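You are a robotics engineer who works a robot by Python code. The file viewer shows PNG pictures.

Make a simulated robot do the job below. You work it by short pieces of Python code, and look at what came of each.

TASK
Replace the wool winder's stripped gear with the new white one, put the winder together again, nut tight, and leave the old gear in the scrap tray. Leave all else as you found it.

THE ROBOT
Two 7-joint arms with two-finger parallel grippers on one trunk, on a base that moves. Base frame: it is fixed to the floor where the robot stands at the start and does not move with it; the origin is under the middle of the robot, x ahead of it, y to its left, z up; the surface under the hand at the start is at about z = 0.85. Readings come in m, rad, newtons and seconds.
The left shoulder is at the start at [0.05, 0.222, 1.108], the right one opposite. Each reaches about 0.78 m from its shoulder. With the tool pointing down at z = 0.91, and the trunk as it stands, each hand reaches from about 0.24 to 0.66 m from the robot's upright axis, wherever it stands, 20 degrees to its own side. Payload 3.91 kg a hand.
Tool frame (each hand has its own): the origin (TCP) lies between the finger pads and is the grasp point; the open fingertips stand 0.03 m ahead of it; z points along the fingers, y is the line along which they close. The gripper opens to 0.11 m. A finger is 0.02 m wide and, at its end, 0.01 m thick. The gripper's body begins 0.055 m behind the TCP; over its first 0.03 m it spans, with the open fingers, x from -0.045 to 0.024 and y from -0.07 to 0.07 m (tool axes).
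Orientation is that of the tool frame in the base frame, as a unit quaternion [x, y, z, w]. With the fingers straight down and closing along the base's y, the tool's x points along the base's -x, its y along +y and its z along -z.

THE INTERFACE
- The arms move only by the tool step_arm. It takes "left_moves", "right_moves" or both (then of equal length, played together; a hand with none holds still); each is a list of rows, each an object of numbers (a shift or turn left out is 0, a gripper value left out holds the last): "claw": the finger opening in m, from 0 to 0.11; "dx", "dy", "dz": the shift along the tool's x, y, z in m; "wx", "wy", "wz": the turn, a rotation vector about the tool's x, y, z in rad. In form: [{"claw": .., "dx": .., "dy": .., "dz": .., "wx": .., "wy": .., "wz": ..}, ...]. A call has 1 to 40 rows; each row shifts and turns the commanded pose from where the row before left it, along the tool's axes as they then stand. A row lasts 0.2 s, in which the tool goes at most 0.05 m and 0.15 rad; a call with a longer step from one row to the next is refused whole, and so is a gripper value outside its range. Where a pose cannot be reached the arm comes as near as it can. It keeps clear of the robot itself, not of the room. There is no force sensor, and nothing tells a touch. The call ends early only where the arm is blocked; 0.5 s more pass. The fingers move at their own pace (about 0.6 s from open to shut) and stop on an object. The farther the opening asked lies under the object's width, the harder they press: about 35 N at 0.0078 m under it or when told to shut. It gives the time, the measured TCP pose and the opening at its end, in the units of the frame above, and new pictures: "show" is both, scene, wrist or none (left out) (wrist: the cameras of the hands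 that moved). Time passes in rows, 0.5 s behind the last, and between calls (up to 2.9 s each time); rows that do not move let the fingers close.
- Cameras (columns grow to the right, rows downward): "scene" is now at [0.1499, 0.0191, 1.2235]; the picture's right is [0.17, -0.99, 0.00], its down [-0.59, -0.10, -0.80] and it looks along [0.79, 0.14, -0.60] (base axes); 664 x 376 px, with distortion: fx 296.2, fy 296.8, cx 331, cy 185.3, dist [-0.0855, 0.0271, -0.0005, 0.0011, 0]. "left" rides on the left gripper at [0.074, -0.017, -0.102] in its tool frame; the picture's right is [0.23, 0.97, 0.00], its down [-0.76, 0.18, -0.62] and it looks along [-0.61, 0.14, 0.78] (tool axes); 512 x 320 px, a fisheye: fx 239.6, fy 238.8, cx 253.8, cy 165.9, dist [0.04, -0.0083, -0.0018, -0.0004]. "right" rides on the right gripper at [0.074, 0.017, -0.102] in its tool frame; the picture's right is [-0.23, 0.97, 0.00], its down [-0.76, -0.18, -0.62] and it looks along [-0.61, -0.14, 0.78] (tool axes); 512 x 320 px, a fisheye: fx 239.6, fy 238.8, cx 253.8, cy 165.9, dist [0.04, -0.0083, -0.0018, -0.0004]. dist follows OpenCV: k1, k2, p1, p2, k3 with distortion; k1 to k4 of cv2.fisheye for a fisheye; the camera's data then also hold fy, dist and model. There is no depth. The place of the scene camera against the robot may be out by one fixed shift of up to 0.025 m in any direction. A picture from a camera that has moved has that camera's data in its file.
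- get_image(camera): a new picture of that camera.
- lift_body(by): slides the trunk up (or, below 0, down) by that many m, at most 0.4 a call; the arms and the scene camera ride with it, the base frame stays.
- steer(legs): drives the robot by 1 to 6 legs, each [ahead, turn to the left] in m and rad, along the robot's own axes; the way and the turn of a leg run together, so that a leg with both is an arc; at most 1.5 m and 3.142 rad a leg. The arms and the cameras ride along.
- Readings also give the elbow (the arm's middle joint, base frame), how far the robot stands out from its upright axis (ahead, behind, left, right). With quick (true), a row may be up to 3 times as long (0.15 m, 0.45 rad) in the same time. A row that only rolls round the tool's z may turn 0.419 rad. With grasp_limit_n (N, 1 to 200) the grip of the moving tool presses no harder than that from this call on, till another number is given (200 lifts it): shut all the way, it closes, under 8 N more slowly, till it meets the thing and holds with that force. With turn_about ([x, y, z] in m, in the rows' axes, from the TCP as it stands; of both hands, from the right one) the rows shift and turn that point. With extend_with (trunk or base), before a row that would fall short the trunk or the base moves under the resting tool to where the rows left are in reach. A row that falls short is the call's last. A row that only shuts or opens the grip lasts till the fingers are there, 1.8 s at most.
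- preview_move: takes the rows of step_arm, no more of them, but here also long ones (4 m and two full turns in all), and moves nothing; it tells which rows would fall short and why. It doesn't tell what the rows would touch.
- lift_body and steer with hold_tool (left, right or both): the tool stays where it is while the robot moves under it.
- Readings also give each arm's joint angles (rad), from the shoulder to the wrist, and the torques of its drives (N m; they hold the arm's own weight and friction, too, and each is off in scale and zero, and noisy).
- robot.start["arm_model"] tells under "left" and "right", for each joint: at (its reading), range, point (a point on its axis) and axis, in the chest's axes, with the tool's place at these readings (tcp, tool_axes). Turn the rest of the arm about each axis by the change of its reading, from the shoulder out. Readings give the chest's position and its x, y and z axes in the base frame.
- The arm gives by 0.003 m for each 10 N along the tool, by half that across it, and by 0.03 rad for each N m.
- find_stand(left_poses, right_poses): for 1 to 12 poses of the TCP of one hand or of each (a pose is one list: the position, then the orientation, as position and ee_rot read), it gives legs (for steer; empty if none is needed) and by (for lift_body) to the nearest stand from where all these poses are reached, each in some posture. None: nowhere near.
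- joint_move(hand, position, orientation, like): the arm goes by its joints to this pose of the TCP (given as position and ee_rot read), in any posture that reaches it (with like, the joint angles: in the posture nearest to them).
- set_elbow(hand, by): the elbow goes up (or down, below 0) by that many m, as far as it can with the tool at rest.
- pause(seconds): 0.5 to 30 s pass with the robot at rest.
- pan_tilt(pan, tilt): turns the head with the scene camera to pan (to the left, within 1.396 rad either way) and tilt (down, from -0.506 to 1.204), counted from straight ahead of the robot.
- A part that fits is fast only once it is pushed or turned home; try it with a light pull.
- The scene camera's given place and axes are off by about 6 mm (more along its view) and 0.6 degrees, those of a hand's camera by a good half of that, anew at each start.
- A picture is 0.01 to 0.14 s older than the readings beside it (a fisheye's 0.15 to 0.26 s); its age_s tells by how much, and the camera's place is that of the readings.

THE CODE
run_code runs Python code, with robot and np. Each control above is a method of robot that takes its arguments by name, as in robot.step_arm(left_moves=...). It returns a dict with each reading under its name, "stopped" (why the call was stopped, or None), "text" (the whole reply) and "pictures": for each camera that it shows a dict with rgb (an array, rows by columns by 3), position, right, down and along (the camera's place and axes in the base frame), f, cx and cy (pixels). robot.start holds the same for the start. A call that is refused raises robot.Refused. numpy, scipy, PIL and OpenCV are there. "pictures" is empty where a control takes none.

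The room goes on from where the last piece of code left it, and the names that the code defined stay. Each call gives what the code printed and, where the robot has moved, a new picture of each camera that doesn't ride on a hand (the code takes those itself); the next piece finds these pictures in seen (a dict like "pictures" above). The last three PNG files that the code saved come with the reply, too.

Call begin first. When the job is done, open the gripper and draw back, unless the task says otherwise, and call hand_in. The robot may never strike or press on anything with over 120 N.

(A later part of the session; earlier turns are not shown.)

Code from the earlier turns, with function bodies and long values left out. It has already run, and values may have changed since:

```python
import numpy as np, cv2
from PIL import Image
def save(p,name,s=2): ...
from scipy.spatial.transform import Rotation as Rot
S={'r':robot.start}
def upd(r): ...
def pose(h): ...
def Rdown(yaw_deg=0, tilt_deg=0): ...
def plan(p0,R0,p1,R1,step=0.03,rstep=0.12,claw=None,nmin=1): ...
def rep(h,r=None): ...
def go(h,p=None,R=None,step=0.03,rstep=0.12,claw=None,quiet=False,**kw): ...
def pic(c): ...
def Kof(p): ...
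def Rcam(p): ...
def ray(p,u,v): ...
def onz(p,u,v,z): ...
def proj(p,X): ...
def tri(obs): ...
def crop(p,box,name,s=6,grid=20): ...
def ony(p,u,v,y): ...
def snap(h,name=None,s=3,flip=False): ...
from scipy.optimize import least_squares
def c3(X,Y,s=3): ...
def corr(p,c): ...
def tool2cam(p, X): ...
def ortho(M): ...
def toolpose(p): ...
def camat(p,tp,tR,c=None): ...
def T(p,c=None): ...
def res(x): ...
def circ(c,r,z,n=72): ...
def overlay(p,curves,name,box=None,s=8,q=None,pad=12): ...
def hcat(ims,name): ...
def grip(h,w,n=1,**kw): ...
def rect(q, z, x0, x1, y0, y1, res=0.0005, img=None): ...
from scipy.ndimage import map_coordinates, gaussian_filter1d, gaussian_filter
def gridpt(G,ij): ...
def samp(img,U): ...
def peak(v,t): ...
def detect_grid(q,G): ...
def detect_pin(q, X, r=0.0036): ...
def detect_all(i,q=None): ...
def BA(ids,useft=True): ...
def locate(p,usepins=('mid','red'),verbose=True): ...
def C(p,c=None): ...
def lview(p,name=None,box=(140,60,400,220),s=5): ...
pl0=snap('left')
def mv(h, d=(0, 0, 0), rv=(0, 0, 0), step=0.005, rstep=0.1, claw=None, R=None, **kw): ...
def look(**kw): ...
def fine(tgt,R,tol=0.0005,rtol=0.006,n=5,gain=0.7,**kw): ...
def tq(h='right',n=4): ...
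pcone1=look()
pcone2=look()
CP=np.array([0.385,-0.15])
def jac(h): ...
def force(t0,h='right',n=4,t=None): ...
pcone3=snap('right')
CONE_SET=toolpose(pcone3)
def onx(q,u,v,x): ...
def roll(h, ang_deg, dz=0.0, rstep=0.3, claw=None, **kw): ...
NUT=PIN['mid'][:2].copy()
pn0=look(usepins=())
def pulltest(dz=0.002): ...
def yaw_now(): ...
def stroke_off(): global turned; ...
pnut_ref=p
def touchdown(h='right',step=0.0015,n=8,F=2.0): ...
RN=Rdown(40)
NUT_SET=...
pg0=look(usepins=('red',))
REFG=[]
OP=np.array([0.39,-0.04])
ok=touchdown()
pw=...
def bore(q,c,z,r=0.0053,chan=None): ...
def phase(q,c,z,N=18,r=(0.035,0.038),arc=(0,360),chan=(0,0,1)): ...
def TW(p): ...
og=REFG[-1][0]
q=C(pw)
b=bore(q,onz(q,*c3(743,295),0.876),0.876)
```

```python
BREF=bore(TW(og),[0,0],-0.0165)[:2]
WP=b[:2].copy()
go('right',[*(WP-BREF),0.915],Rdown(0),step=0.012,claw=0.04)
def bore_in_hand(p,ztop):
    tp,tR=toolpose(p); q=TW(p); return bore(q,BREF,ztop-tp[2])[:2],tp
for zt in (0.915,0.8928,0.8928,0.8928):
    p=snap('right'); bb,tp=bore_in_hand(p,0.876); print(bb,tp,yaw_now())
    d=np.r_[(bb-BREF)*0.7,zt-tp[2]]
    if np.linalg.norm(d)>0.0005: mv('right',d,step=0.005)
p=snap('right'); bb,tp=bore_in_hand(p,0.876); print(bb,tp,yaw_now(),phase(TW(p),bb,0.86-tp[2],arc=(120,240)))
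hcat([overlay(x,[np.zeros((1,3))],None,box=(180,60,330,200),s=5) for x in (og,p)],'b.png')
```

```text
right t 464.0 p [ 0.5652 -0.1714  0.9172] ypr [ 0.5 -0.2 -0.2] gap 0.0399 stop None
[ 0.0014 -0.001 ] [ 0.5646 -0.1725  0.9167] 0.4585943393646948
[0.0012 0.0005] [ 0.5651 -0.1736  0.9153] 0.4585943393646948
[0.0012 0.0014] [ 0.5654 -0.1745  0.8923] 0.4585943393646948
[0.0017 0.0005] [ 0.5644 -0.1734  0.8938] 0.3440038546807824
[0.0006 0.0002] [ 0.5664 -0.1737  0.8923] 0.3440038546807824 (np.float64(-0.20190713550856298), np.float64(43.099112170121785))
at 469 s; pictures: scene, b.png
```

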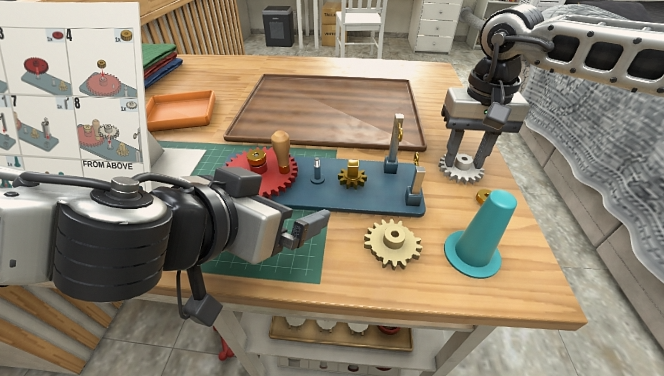

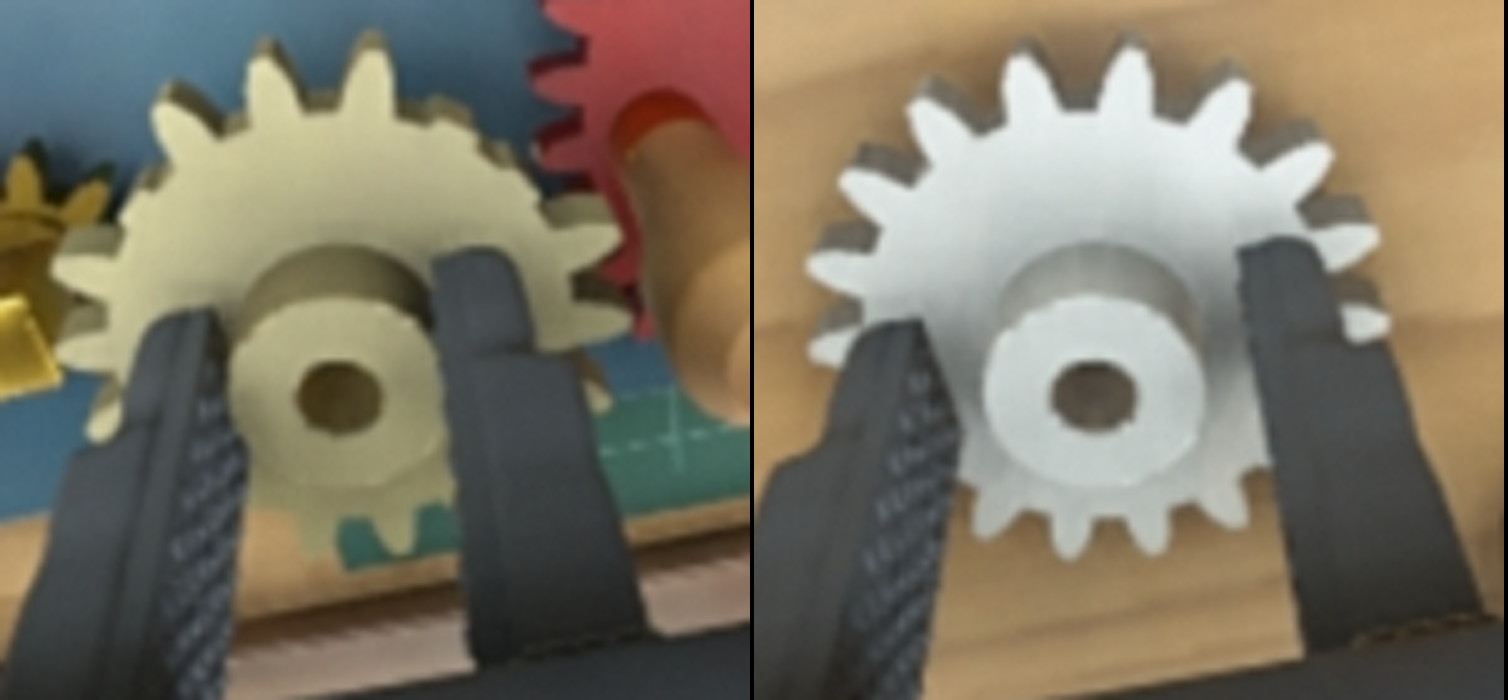

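```python
grip('right',0.0,grasp_limit_n=30)
go('right',[*WP,0.93],Rdown(0),step=0.015)
go('right',[*WP,1.04],Rdown(0))
go('right',[0.5026,0.060,1.04],Rdown(0))
go('right',[0.5026,0.060,0.958],Rdown(0),step=0.02)
p=look(usepins=('red',))
BW=bore(TW(p),BREF,-0.0165)[:2]; print(BW,BREF,phase(TW(p),BW,-0.0325,arc=(150,210)),phase(TW(p),BW,-0.0325,arc=(120,240)))
GT=np.array([0.5023,0.0767])+(BREF-BW)
mv('right',np.r_[GT,0.9536]-p['lp'])
p=fine([*GT,0.9536],Rdown(0.2),usepins=('red',),tol=0.0003,n=6)
pl1=snap('left')
hcat([lview(x,None,(190,70,320,200),6) for x in (REFG[-1][1],pl1)],'a.png')
hcat([overlay(x,[circ(NUT,0.0035,0.9064)],None,box=(180,60,330,200),s=5) for x in (og,p)],'b.png')
```

```text
right t 470.4 p [ 0.5664 -0.1734  0.8922] ypr [ 0.3 -0.2 -0.1] gap 0.027 stop None
right t 471.4 p [ 0.5667 -0.1727  0.9297] ypr [-0.1  0.3 -0. ] gap 0.027 stop None
right t 472.7 p [ 0.5662 -0.1738  1.0406] ypr [ 0.   0.  -0.1] gap 0.027 stop None
right t 475.0 p [0.5016 0.0582 1.0385] ypr [-0.1 -0.  -0.1] gap 0.027 stop None
right t 476.4 p [0.5031 0.0619 0.9587] ypr [ 0.   0.  -0.1] gap 0.027 stop None
loc 144 [0.5038 0.0617 0.9594] [-0.07 -0.1  -0.13] D [ 0.0006 -0.0009  0.0005] n 18 ['red'] rms 0.4
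[0.001 0.   ] [0.001  0.0001] (np.float64(0.02466007206371502), np.float64(46.909379965974985)) (np.float64(-0.002305689113457838), np.float64(42.64942538439173))
loc 145 [0.501  0.0771 0.9527] [-0.1  -0.06 -0.15] D [ 0.0001 -0.0005 -0.0005] n 16 ['red'] rms 0.38
loc 146 [0.5019 0.0773 0.9535] [-0.11 -0.1  -0.13] D [ 0.0007 -0.0007 -0.0009] n 16 ['red'] rms 0.35
loc 147 [0.503  0.0762 0.9532] [ 0.21 -0.05  0.16] D [ 0.0005 -0.0005  0.    ] n 16 ['red'] rms 0.38
loc 148 [0.503  0.0763 0.9534] [ 0.23 -0.06  0.17] D [ 0.0006 -0.0005  0.0001] n 16 ['red'] rms 0.39
loc 149 [0.5021 0.0772 0.954 ] [ 0.25 -0.06  0.17] D [ 0.0004 -0.0011  0.0002] n 16 ['red'] rms 0.39
loc 150 [0.5021 0.0771 0.9539] [ 0.23 -0.05  0.17] D [ 0.0003 -0.0011  0.0002] n 16 ['red'] rms 0.4
at 484 s; pictures: scene, a.png, b.png
```

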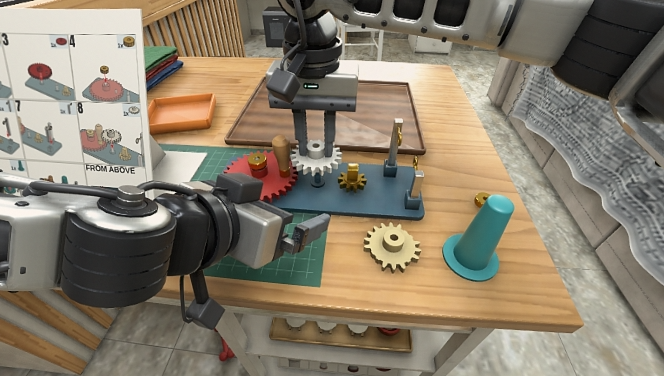

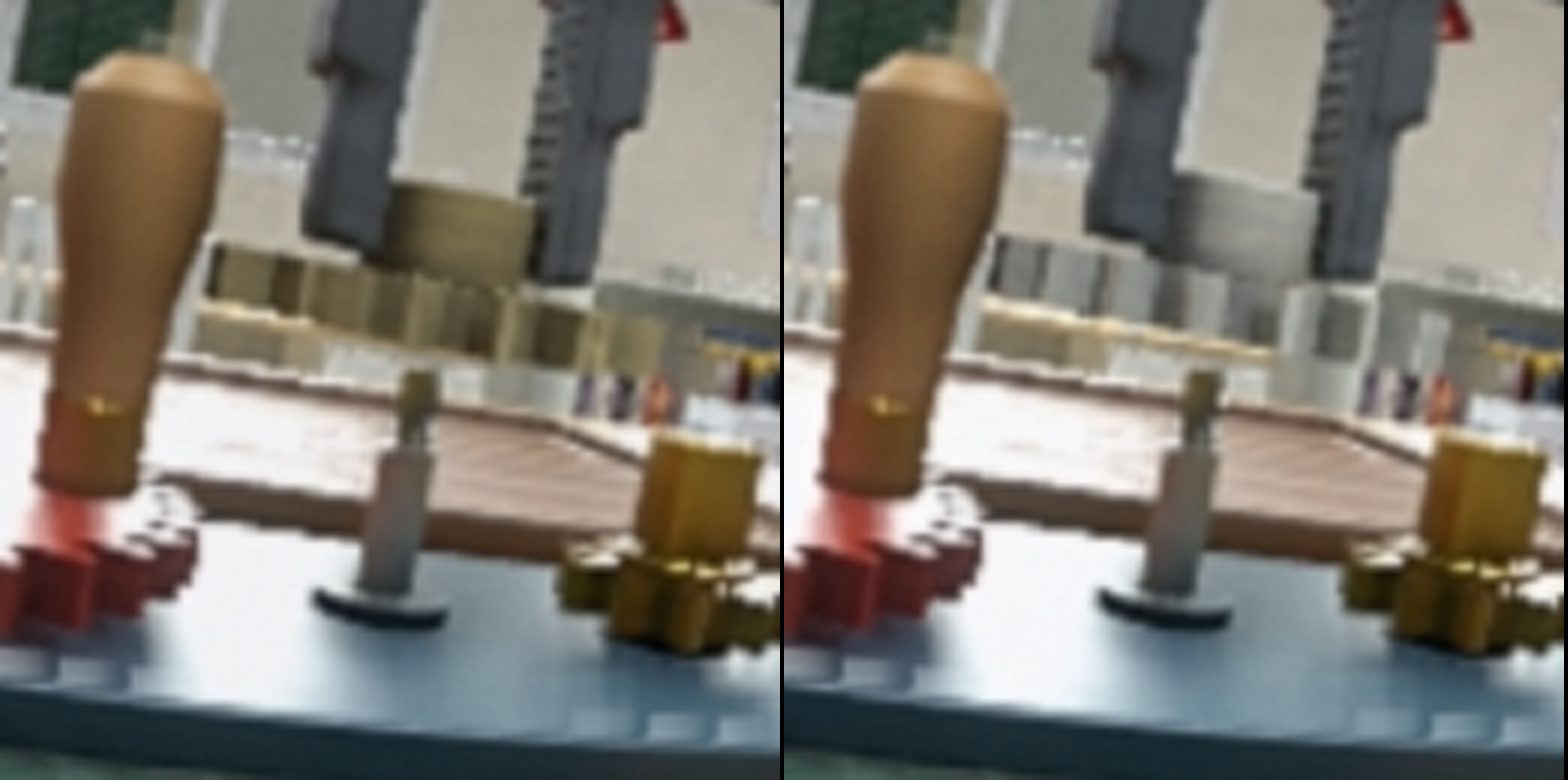

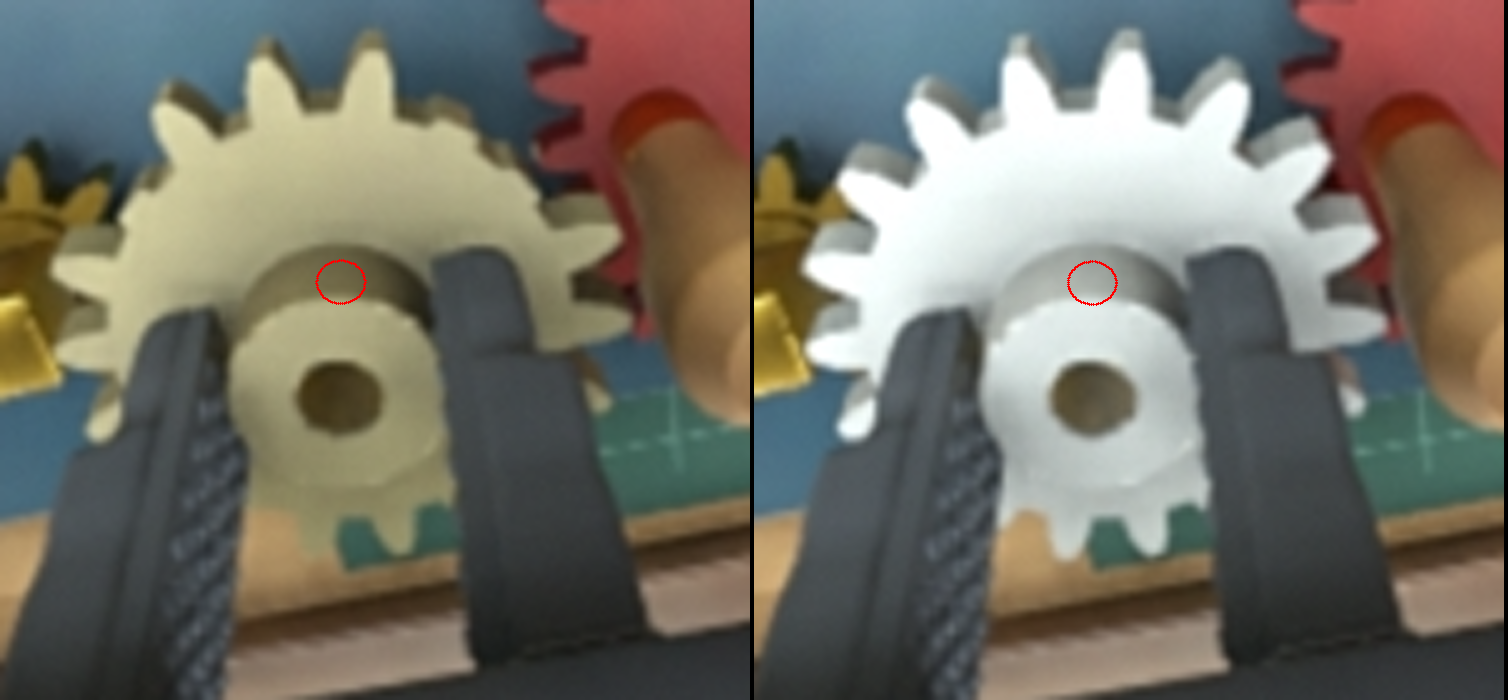

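```python
def insert(tgt,zend,step=0.004,F=3.0,usepins=('red',),p=None,t0=None,gain=0.5):
    p=p or look(usepins=usepins,verbose=False); t0=tq(n=4) if t0 is None else t0
    for k in range(25):
        dz=min(step,p['lp'][2]-zend)
        if dz<0.0004: return p,False
        d=(np.array(tgt)-p['lp'][:2]); d=d*gain*(np.linalg.norm(d)>0.0002)
        mv('right',np.r_[d,-max(dz,0.001)],step=0.002); p=look(usepins=usepins,verbose=False); w=force(t0,n=2); print(p['lp'],w[:3],w[5])
        if w[2]>F: return p,True
    return p,False
p,hit=insert(GT,0.9065,p=p)
pl1=snap('left')
hcat([lview(x,None,(190,70,320,200),6) for x in (pl0,pl1)],'a.png')
hcat([overlay(x,[circ(NUT,0.0035,0.9064)],None,box=(180,60,330,200),s=5) for x in (pg0,p)],'b.png')
```

```text
[0.5022 0.076  0.9498] [0.22 0.23 0.05] 0.03
[0.5015 0.0762 0.9462] [-0.37  0.22 -0.05] -0.01
[0.5017 0.0769 0.9416] [0.68 0.21 0.21] -0.0
[0.502  0.0771 0.9372] [ 0.54  0.82 -0.14] 0.01
[0.502  0.0771 0.9341] [-0.18 -0.09 -0.19] 0.01
[0.5021 0.0762 0.9304] [ 0.1  -0.46 -0.16] 0.01
[0.5022 0.0765 0.9254] [ 0.22  0.45 -0.39] -0.01
[0.5026 0.0765 0.9223] [1.04 1.23 0.  ] 0.01
[0.5027 0.0773 0.9185] [ 0.32 -0.94 -0.16] 0.03
[0.502  0.0767 0.9148] [2.23 0.02 0.97] 0.01
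[0.5021 0.0765 0.9111] [ 1.3   1.23 -0.44] -0.01
[0.5022 0.0765 0.9078] [0.86 0.7  3.63] -0.01
at 515 s; pictures: scene, a.png, b.png
```

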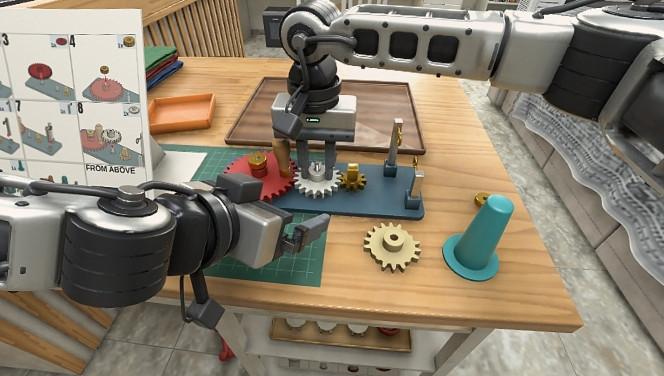

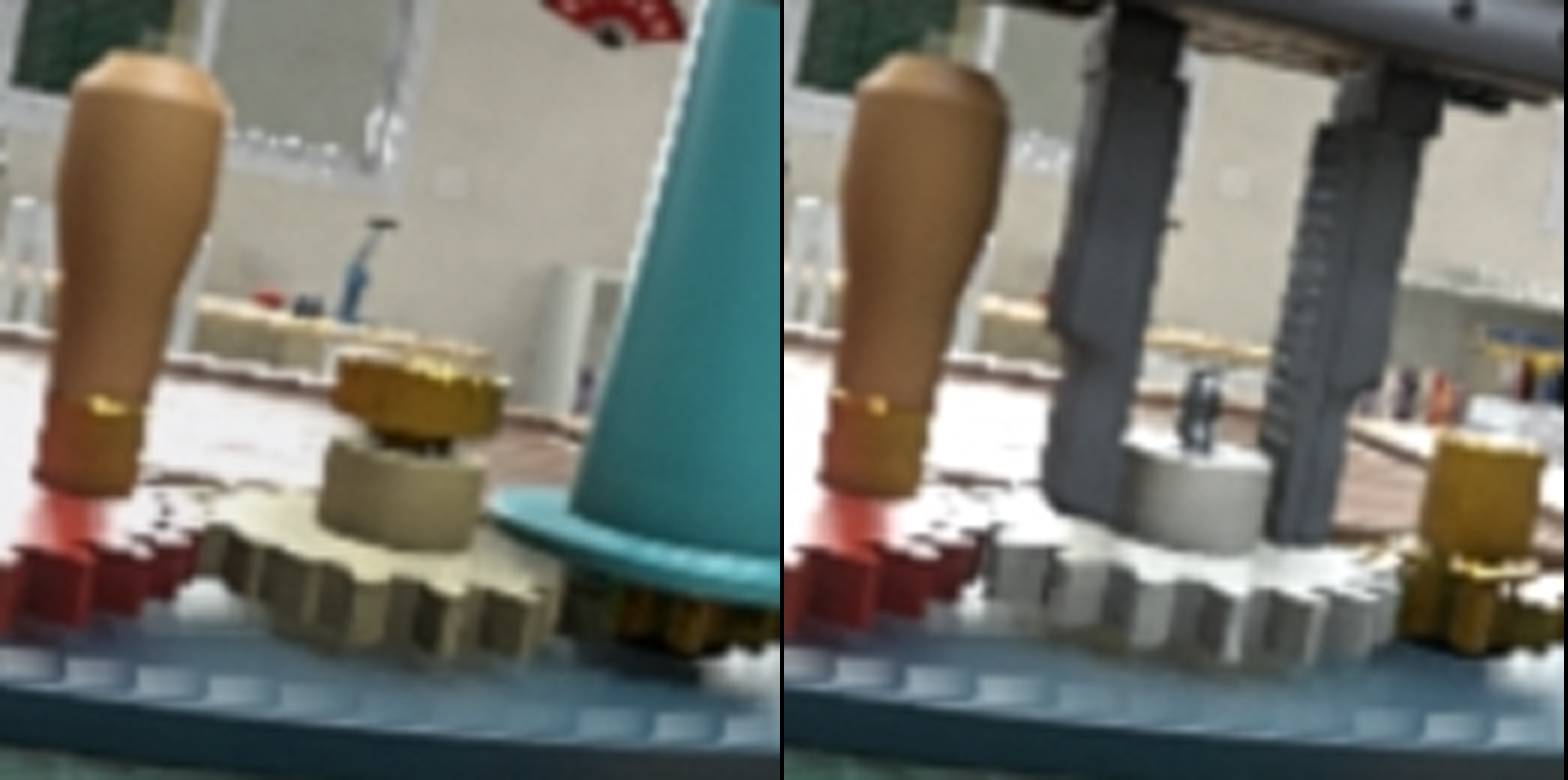

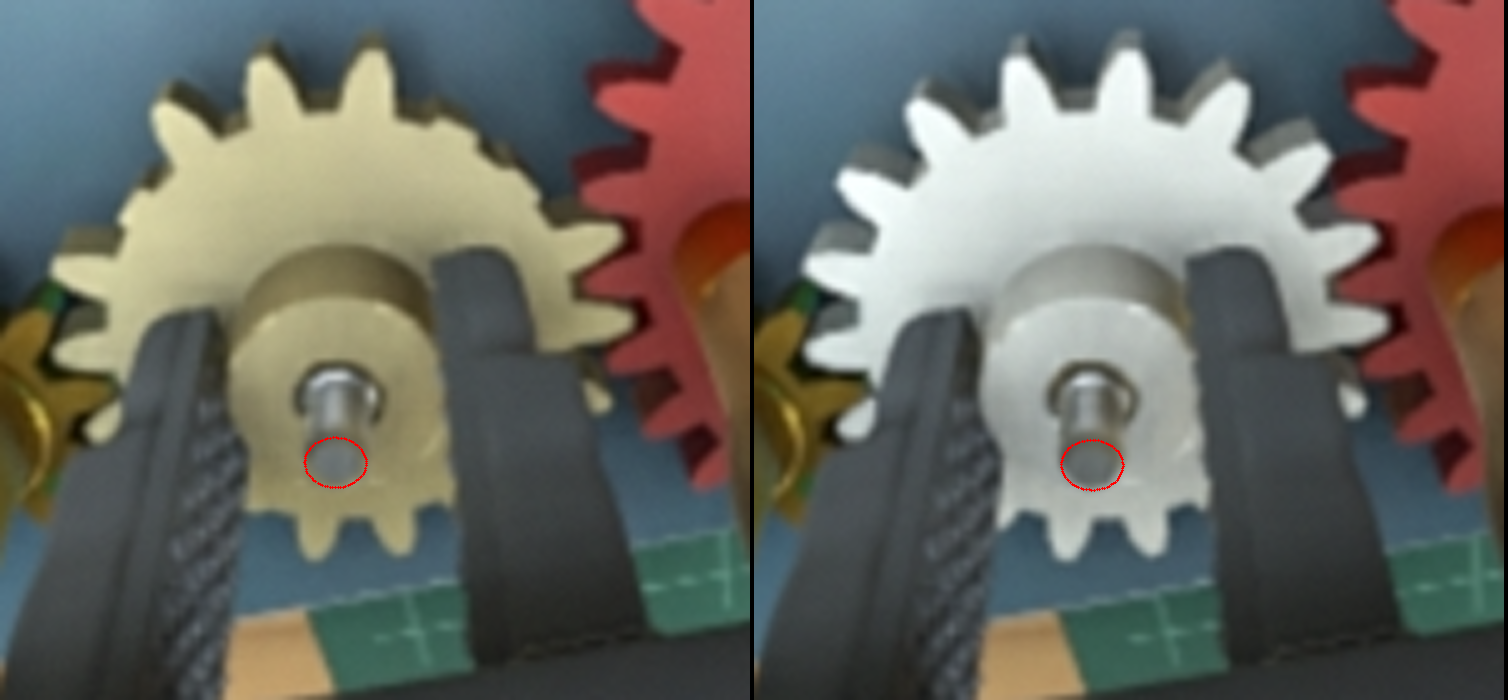

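```python
mv('right',[0,0,0.0005]); grip('right',0.035)
mv('right',[0,0,0.03],step=0.006); p=look(usepins=('red',))
mv('right',np.r_[(NUT-p['lp'][:2]),0.047],step=0.012)
ptop2=look(usepins=('red',))
Image.fromarray(rect(C(ptop2),0.876,0.45,0.555,-0.02,0.14,0.00015)[0]).save('a.png')
go('right',[*NUT,1.03],Rdown(0))
go('right',[*NUT_SET[0][:2],1.03],RN,claw=0.045)
go('right',[*NUT_SET[0][:2],0.905],RN,step=0.02); print(S['r']['right_joint angles'])
p=snap('right'); tp=toolpose(p)[0]
ZN=0.9064-0.9244
NREF=bore(TW(pnut_ref),[0,0],ZN); print('ref',NREF, bore(TW(pn0),[0,0],ZN))
def outer(q,c,z,r=0.014,arc=(-80,80),chan=(0.5,0.5,-1),sign=-1,w=0.003):
    img=np.ascontiguousarray(q['rgb']).astype(np.float32); c=np.array(c[:2],float); a=np.radians(np.linspace(*arc,60)); rr=np.arange(r-w,r+w,0.0001)
    for it in range(3):
        X=np.stack([c[0]+np.outer(np.cos(a),rr),c[1]+np.outer(np.sin(a),rr),np.full((60,len(rr)),z)],-1)
        Ls=samp(img,proj(q,X.reshape(-1,3)).reshape(60,-1,2))
        g=np.linalg.norm(gaussian_filter1d(Ls,3,axis=1,order=1,mode='nearest'),axis=2); k=g.argmax(1); P=np.stack([c[0]+np.cos(a)*rr[k],c[1]+np.sin(a)*rr[k]],1)
        s=least_squares(lambda x:(np.hypot(*(P-x[:2]).T)-r)/0.0001,c,loss='cauchy',x_scale=0.001); c=s.x[:2]
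    return c
NREF=outer(TW(pnut_ref),[0,0],ZN-0.0007,arc=(-60,60)); print(NREF,outer(TW(pn0),[0,0],ZN-0.0007,arc=(-60,60)))
zz=0.8650-0.0007-tp[2]; nb=outer(TW(p),[0,0],zz,arc=(-100,100)); print(nb,tp)
hcat([overlay(pnut_ref,[circ(NREF,0.014,ZN-0.0007)],None,box=(200,70,300,180),s=7,q=TW(pnut_ref)),overlay(p,[circ(nb,0.014,zz)],None,box=(200,70,300,180),s=7,q=TW(p))],'b.png')
```

```text
right t 516.3 p [0.5024 0.0768 0.9083] ypr [ 0.3 -0.   0.2] gap 0.0349 stop None
loc 165 [0.5023 0.0761 0.9374] [ 0.31 -0.07  0.23] D [ 0.0002 -0.0013 -0.0012] n 17 ['red'] rms 0.42
loc 166 [0.5028 0.0771 0.984 ] [ 0.34 -0.12  0.22] D [-0.0007 -0.0005 -0.    ] n 17 ['red'] rms 0.36
right t 520.7 p [0.5016 0.0771 1.0323] ypr [-0.2 -0.1  0.1] gap 0.0349 stop None
right t 523.2 p [ 0.4906 -0.1964  1.0304] ypr [40.1 -0.2 -0.2] gap 0.045 stop None
right t 525.1 p [ 0.4876 -0.1951  0.9027] ypr [40.   0.2  0.1] gap 0.045 stop None
[1.534, 1.302, -1.578, 1.934, -1.593, 1.539, -2.857]
ref [-0.0005 -0.0002  0.0045] [-0.0005  0.0001  0.0044]
[0.0003 0.0001] [ 0.001  -0.0001]
[-0.0003 -0.0002] [ 0.4874 -0.1953  0.9024]
at 526 s; pictures: scene, a.png, b.png
```

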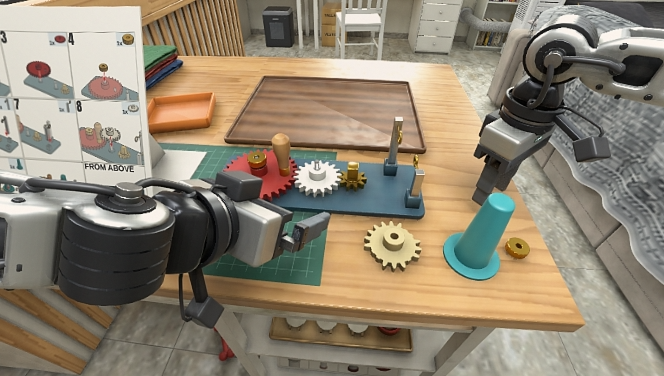

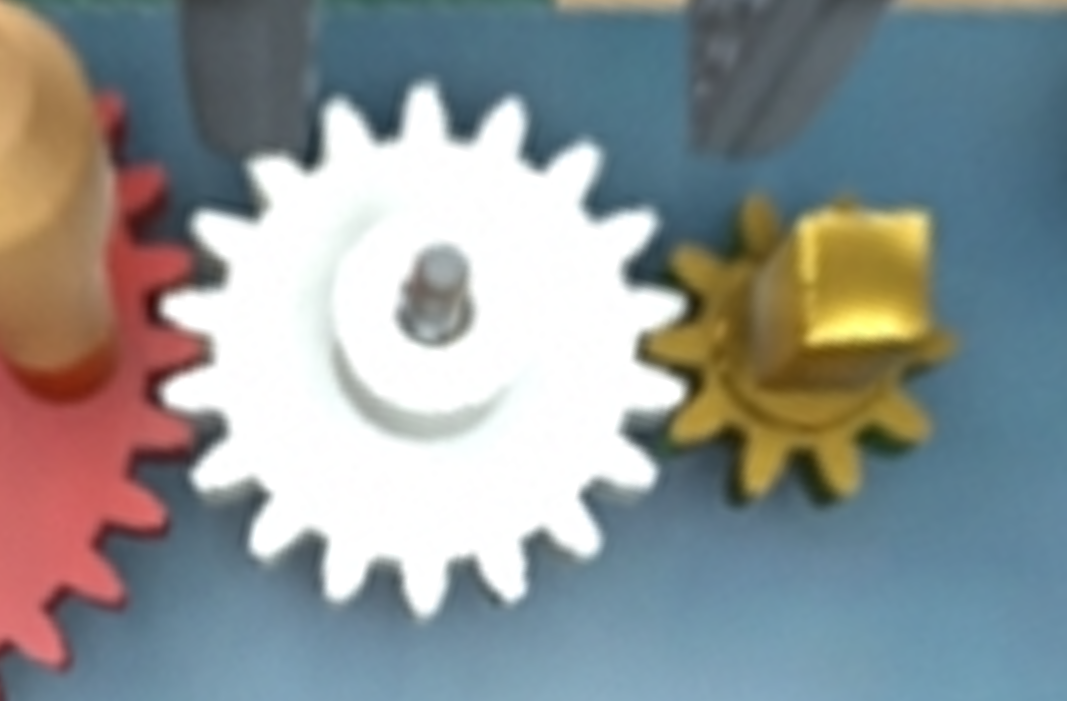

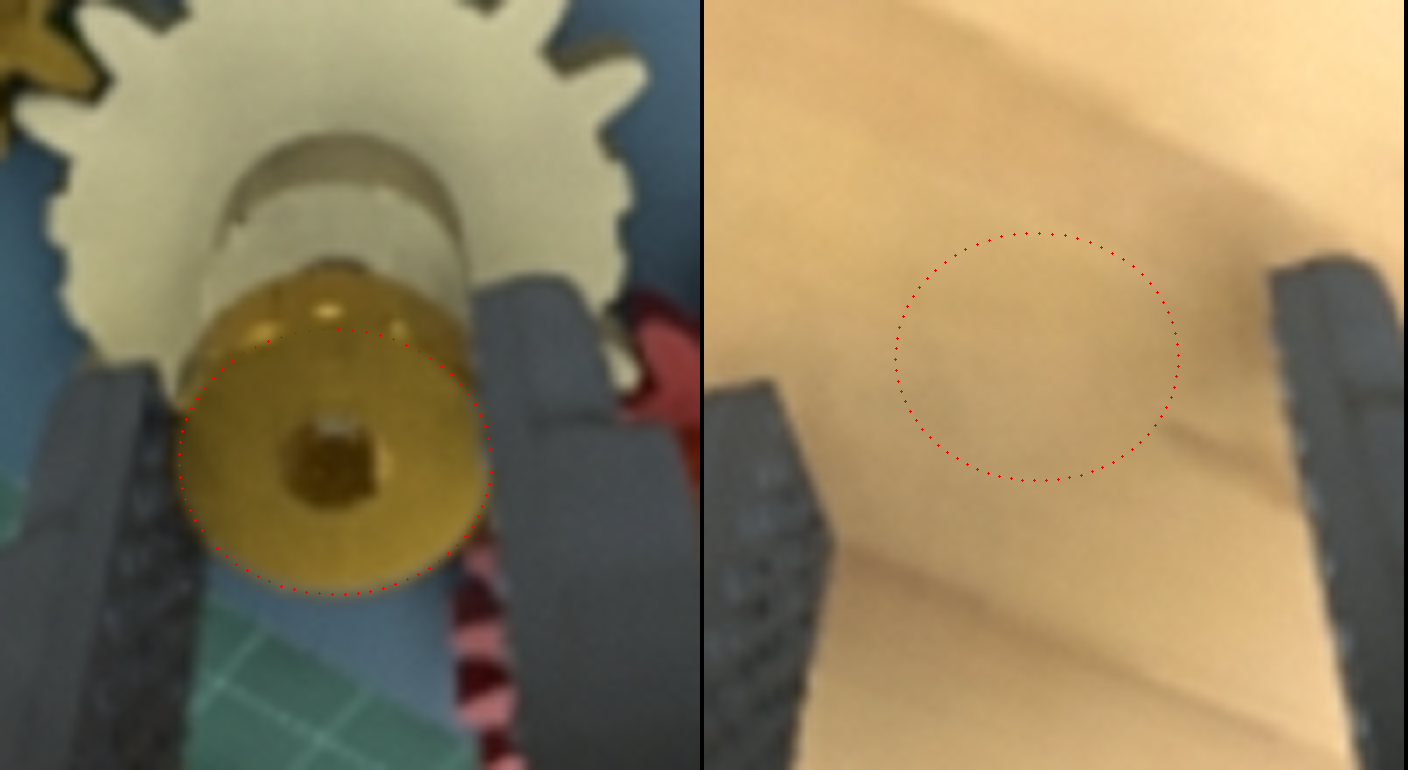

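```python
pa=p
Image.fromarray(cv2.resize(np.ascontiguousarray(pa['rgb'][:230]),None,fx=3,fy=3,interpolation=cv2.INTER_CUBIC)).save('b.png')
go('right',[*NUT_SET[0][:2],1.03],RN,step=0.025)
go('right',[0.42,-0.20,1.03],Rdown(20))
pb=snap('right','a.png'); sc=snap('scene'); crop(sc,(420,160,600,300),'c.png',6)
```

```text
right t 527.3 p [ 0.4902 -0.1928  1.0308] ypr [40.   0.2  0.2] gap 0.045 stop None
right t 528.3 p [ 0.4202 -0.2002  1.0299] ypr [19.9 -0.1 -0.4] gap 0.045 stop None
at 529 s; pictures: scene, b.png, a.png, c.png
```

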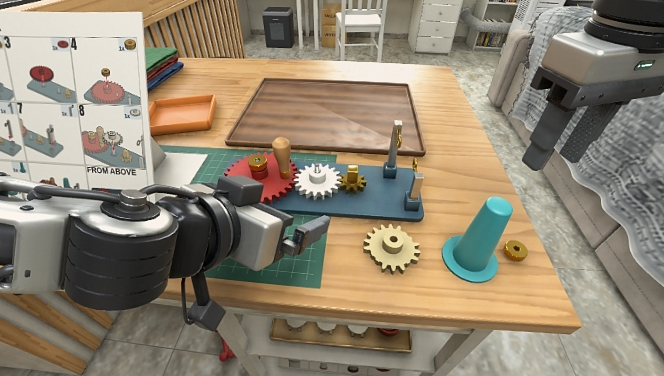

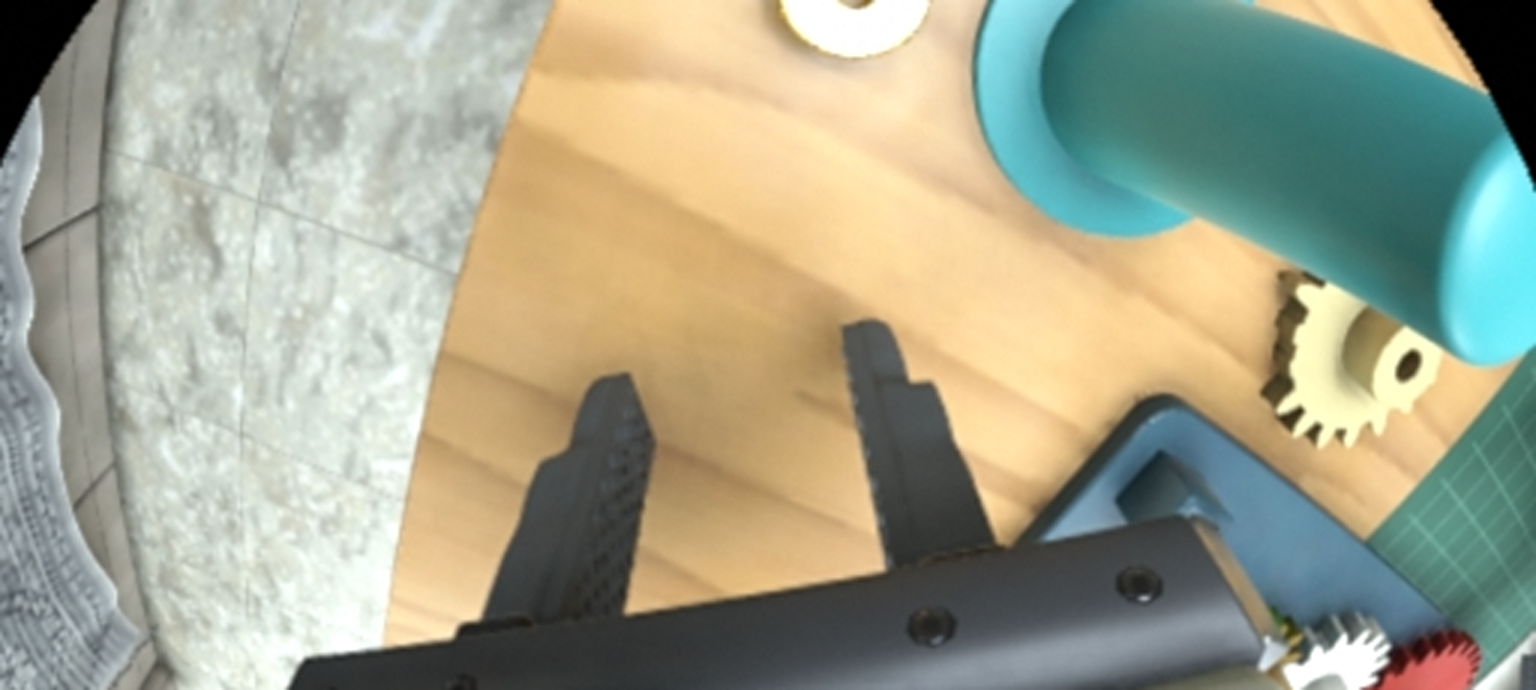

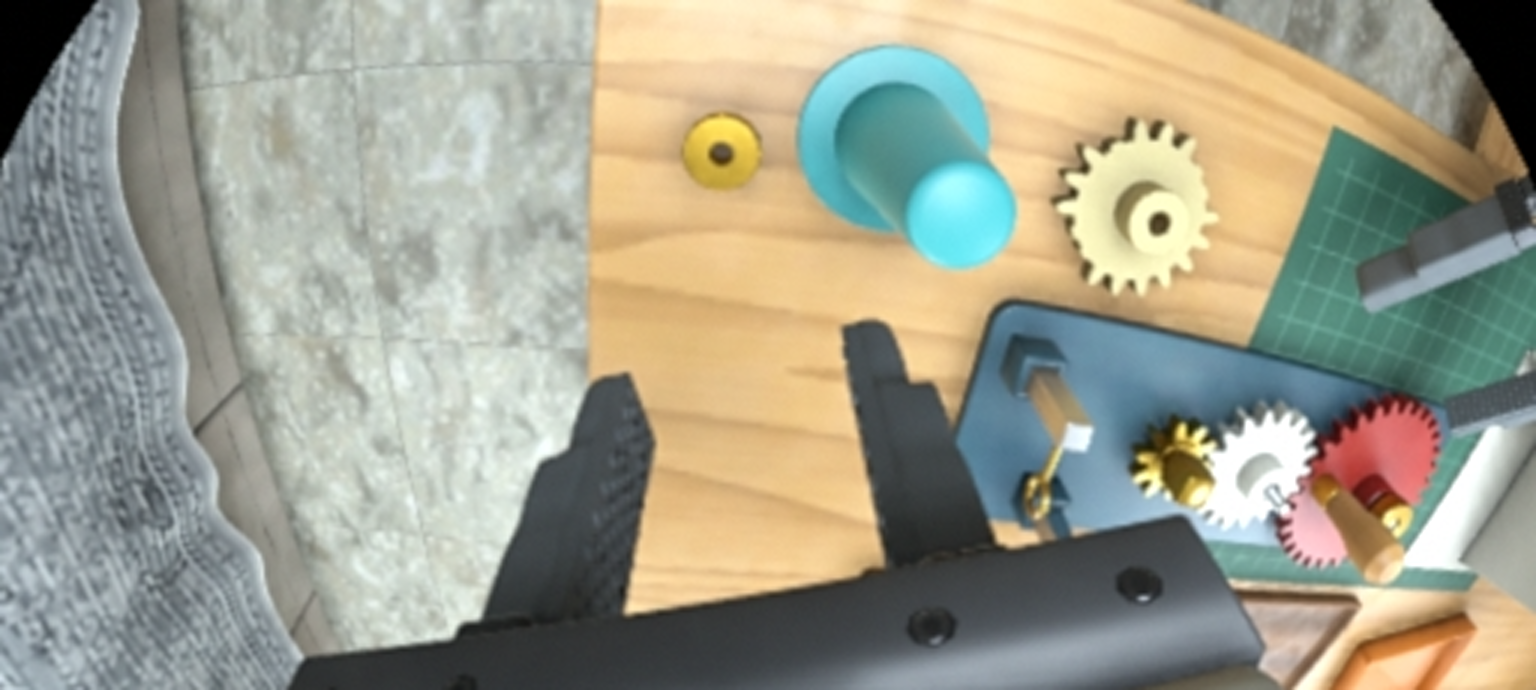

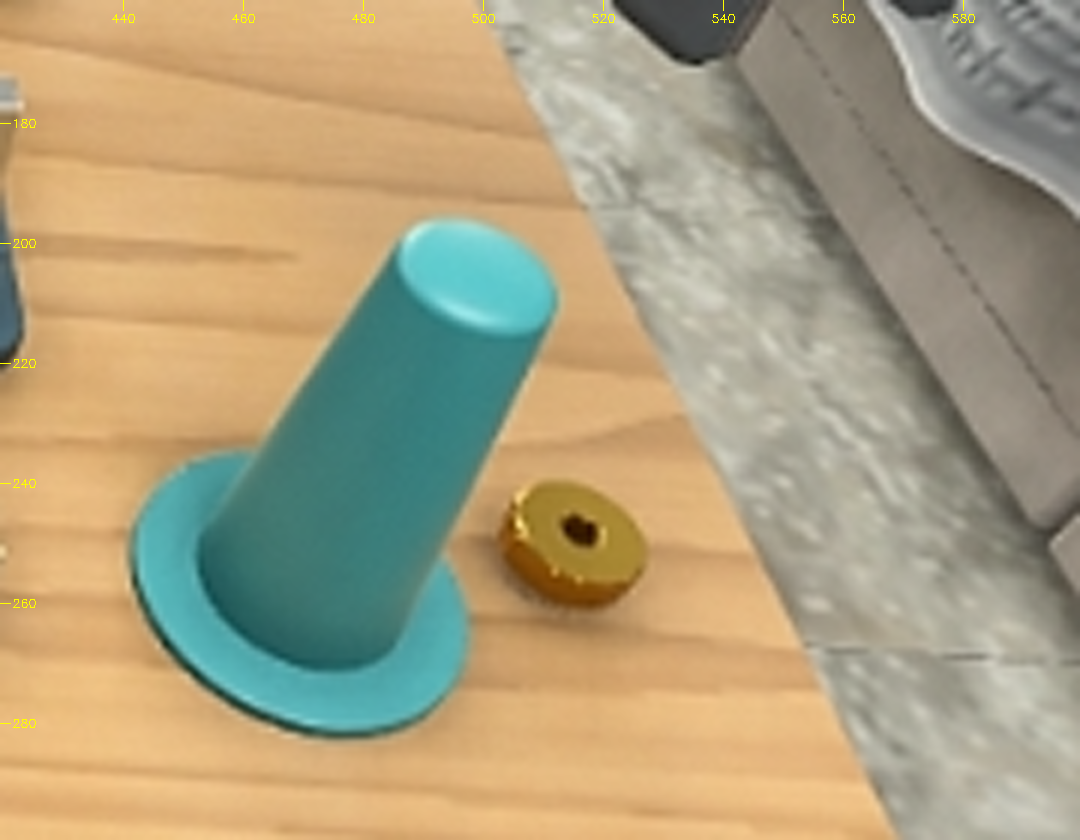

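```python
q=C(pb); print('nut',onz(q,*c3(721,153),0.865),'cone top',onz(q,*c3(963,216),0.955), 'old',onz(q,*c3(1159,223),0.876))
go('right',[*CONE_SET[0][:2],1.01],Rdown(0),claw=0.062)
ZF=0.884-0.9714   # flange top under the TCP when gripped
FREF=outer(TW(pcone1),[0,0],ZF,r=0.038,arc=(75,285)); print('ref',FREF,outer(TW(pcone2),[0,0],ZF,r=0.038,arc=(75,285)),outer(TW(pcone3),[0,0],ZF,r=0.038,arc=(75,285)))
def cone_in_hand(p):
    tp,tR=toolpose(p); return outer(TW(p),FREF,0.9428+ZF-tp[2],r=0.038,arc=(75,285),w=0.004),tp
p=snap('right'); cc,tp=cone_in_hand(p); print(cc,tp,yaw_now())
hcat([overlay(pcone1,[circ(FREF,0.038,ZF)],None,box=(170,20,340,210),s=4,q=TW(pcone1)),overlay(p,[circ(cc,0.038,0.9428+ZF-tp[2])],None,box=(170,20,340,210),s=4,q=TW(p))],'b.png')
```

```text
nut [ 0.3974 -0.2152  0.865 ] cone top [ 0.386 -0.148  0.955] old [ 0.3905 -0.0404  0.876 ]
right t 530.4 p [ 0.3857 -0.15    1.0119] ypr [-0.3 -0.2  0.3] gap 0.062 stop None
ref [0.0003 0.0004] [0.0001 0.0004] [0.0007 0.0001]
[-0.0007 -0.0004] [ 0.3857 -0.1503  1.0116] -0.11527849171250006
at 531 s; pictures: scene, b.png
```

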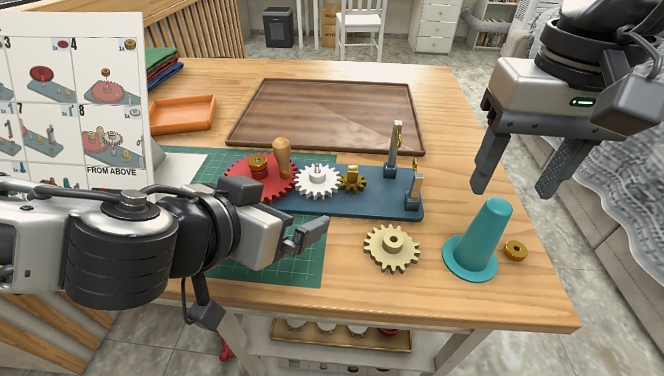

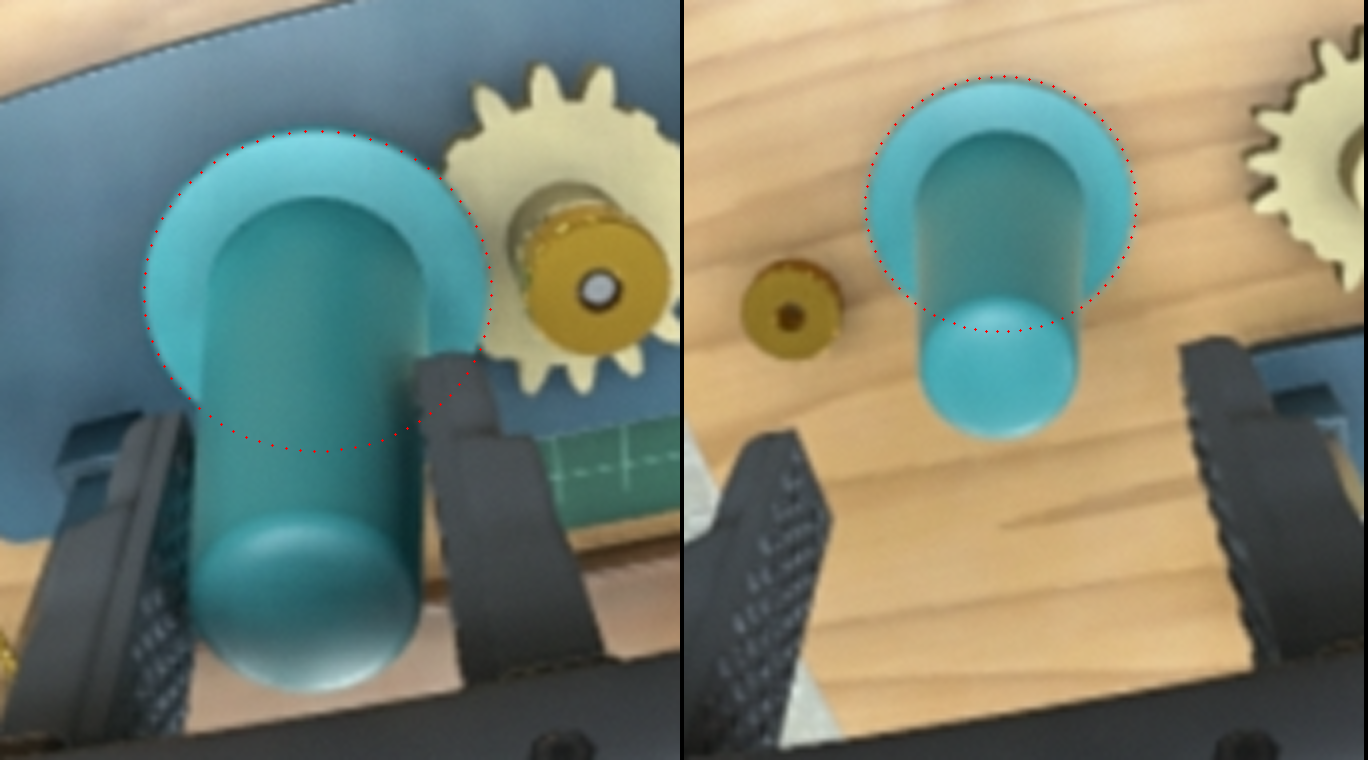

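```python
def grab_cone(xy):
    go('right',[*xy,0.955],Rdown(0),step=0.015,claw=0.062)
    for k in range(5):
        p=snap('right'); cc,tp=cone_in_hand(p); d=np.r_[(cc-FREF)*0.7,0.9428-tp[2]]; print(cc,tp,round(yaw_now(),2))
        if np.linalg.norm(cc-FREF)<0.0006 and abs(d[2])<0.001: break
        if k<4: mv('right',d)
    y=yaw_now(); grip('right',0.0,grasp_limit_n=25); p=snap('right'); print('held',outer(TW(p),FREF,ZF,r=0.038,arc=(75,285))); return p
p=grab_cone(CONE_SET[0][:2]); yaw_g=yaw_now()
CP2=np.array([0.56,-0.18])
go('right',[*CP,0.975],Rdown(0),step=0.015)
go('right',[*CP2,0.975],Rdown(0),step=0.025)
go('right',[*CP2,0.9475],Rdown(0),step=0.01)
ok=touchdown(); print(ok)
if ok:
    mv('right',[0,0,0.0005]); pq=snap('right'); CONE_SET=toolpose(pq); yaw_r=yaw_now(); print(CONE_SET[0],yaw_g,yaw_r)
    grip('right',0.062)
    go('right',[*CP2,1.03],Rdown(0),step=0.02)
    go('right',[0.3974,-0.2152,1.03],Rdown(30),claw=0.045)
    pb=snap('right','a.png'); print(S['r']['right_joint angles'])
```

```text
right t 532.2 p [ 0.3849 -0.1506  0.9511] ypr [-0.   0.3 -0.2] gap 0.062 stop None
[0.0008 0.0017] [ 0.3842 -0.1502  0.9512] -0.0
[0.0015 0.0003] [ 0.3847 -0.1497  0.9442] -0.0
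[ 0.0015 -0.0004] [ 0.3851 -0.149   0.9437] -0.0
[0.0005 0.0007] [ 0.3875 -0.1497  0.9428] -0.0
right t 537.5 p [ 0.3871 -0.1497  0.943 ] ypr [-0.   0.3 -0.1] gap 0.0364 stop None
held [ 0.0005 -0.    ]
right t 539.0 p [ 0.3846 -0.1489  0.975 ] ypr [ 0.1 -0.2 -0.1] gap 0.0364 stop None
right t 541.1 p [ 0.559  -0.1805  0.9728] ypr [0.1 0.  0. ] gap 0.0364 stop None
right t 542.1 p [ 0.5594 -0.18    0.9486] ypr [ 0.  -0.1 -0.1] gap 0.0364 stop None
[ 0.5599 -0.1794  0.9476] [ 0.01  0.04 -0.34]
[ 0.5601 -0.1808  0.9466] [0.85 0.22 0.02]
[ 0.5598 -0.181   0.9451] [1.29 0.68 0.03]
[ 0.5603 -0.1804  0.9441] [ 0.05  0.39 -0.65]
[ 0.5586 -0.1801  0.9426] [1.69 0.39 2.39]
True
[ 0.5588 -0.181   0.9424] -0.00034377742729378615 0.00011459155902600592
right t 556.2 p [ 0.5585 -0.1802  0.9426] ypr [ 0.  -0.1 -0.1] gap 0.0625 stop None
right t 557.6 p [ 0.5618 -0.1796  1.0297] ypr [ 0.  -0.1  0. ] gap 0.0625 stop None
right t 559.4 p [ 0.3977 -0.2157  1.0319] ypr [29.8  0.3  0.2] gap 0.0454 stop None
[1.602, 1.473, -1.162, 2.217, -1.288, 1.916, -2.517]
at 560 s; pictures: scene, a.png
```

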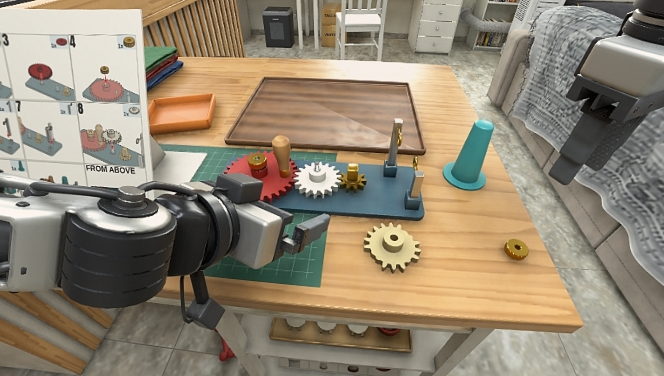

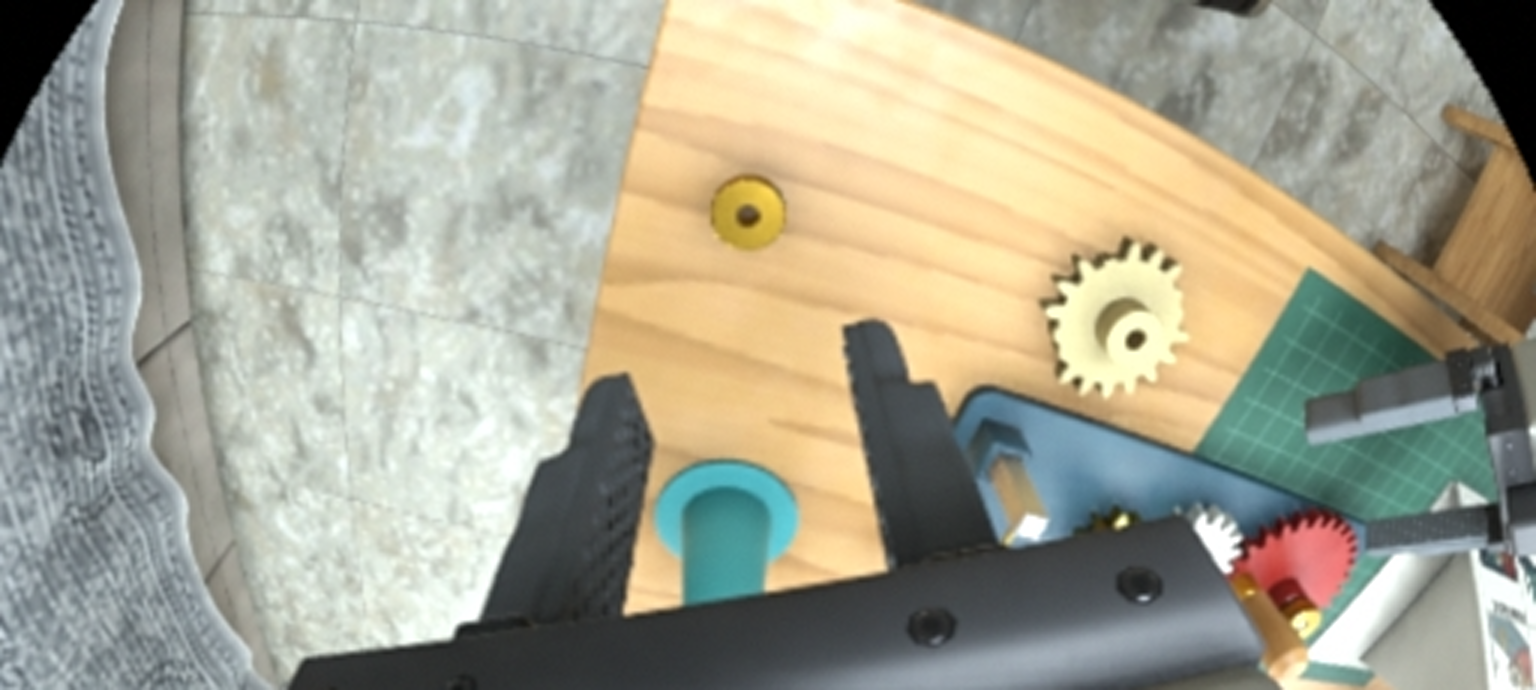

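```python
NP=onz(C(pb),*c3(748,215),0.865)[:2]; print(NP)
RN=Rdown(30); Rz=Rot.from_euler('z',30,degrees=True)
go('right',[*NP,0.905],RN,step=0.025)
for k in range(5):
    p=snap('right'); tp=toolpose(p)[0]; zz=0.8827+ZN-0.0007-tp[2]; nb=outer(TW(p),[0,0],zz,arc=(-70,70),w=0.004); print(nb,tp)
    if k==0:
        im0=overlay(p,[circ(nb,0.014,zz)],None,box=(200,70,300,180),s=6,q=TW(p))
        if np.mean(p['rgb'][122:127,236:240,2])>110: print('nut not seen?',p['rgb'][122:127,236:240].mean((0,1)))
    d=Rz.apply(np.r_[(nb-NREF)*0.7,0.8827-tp[2]])
    if np.linalg.norm(nb-NREF)<0.0005 and abs(d[2])<0.0008: break
    if k<4: mv('right',d)
hcat([im0,overlay(p,[circ(nb,0.014,zz)],None,box=(200,70,300,180),s=6,q=TW(p))],'b.png')
```

```text
[ 0.3976 -0.2149]
right t 561.6 p [ 0.3983 -0.2135  0.9039] ypr [30.1 -0.1 -0.1] gap 0.0454 stop None
[ 0.0014 -0.0007] [ 0.3974 -0.2141  0.9048]
[-0.0002 -0.0001] [ 0.398  -0.2142  0.8829]
at 564 s; pictures: scene, b.png
```

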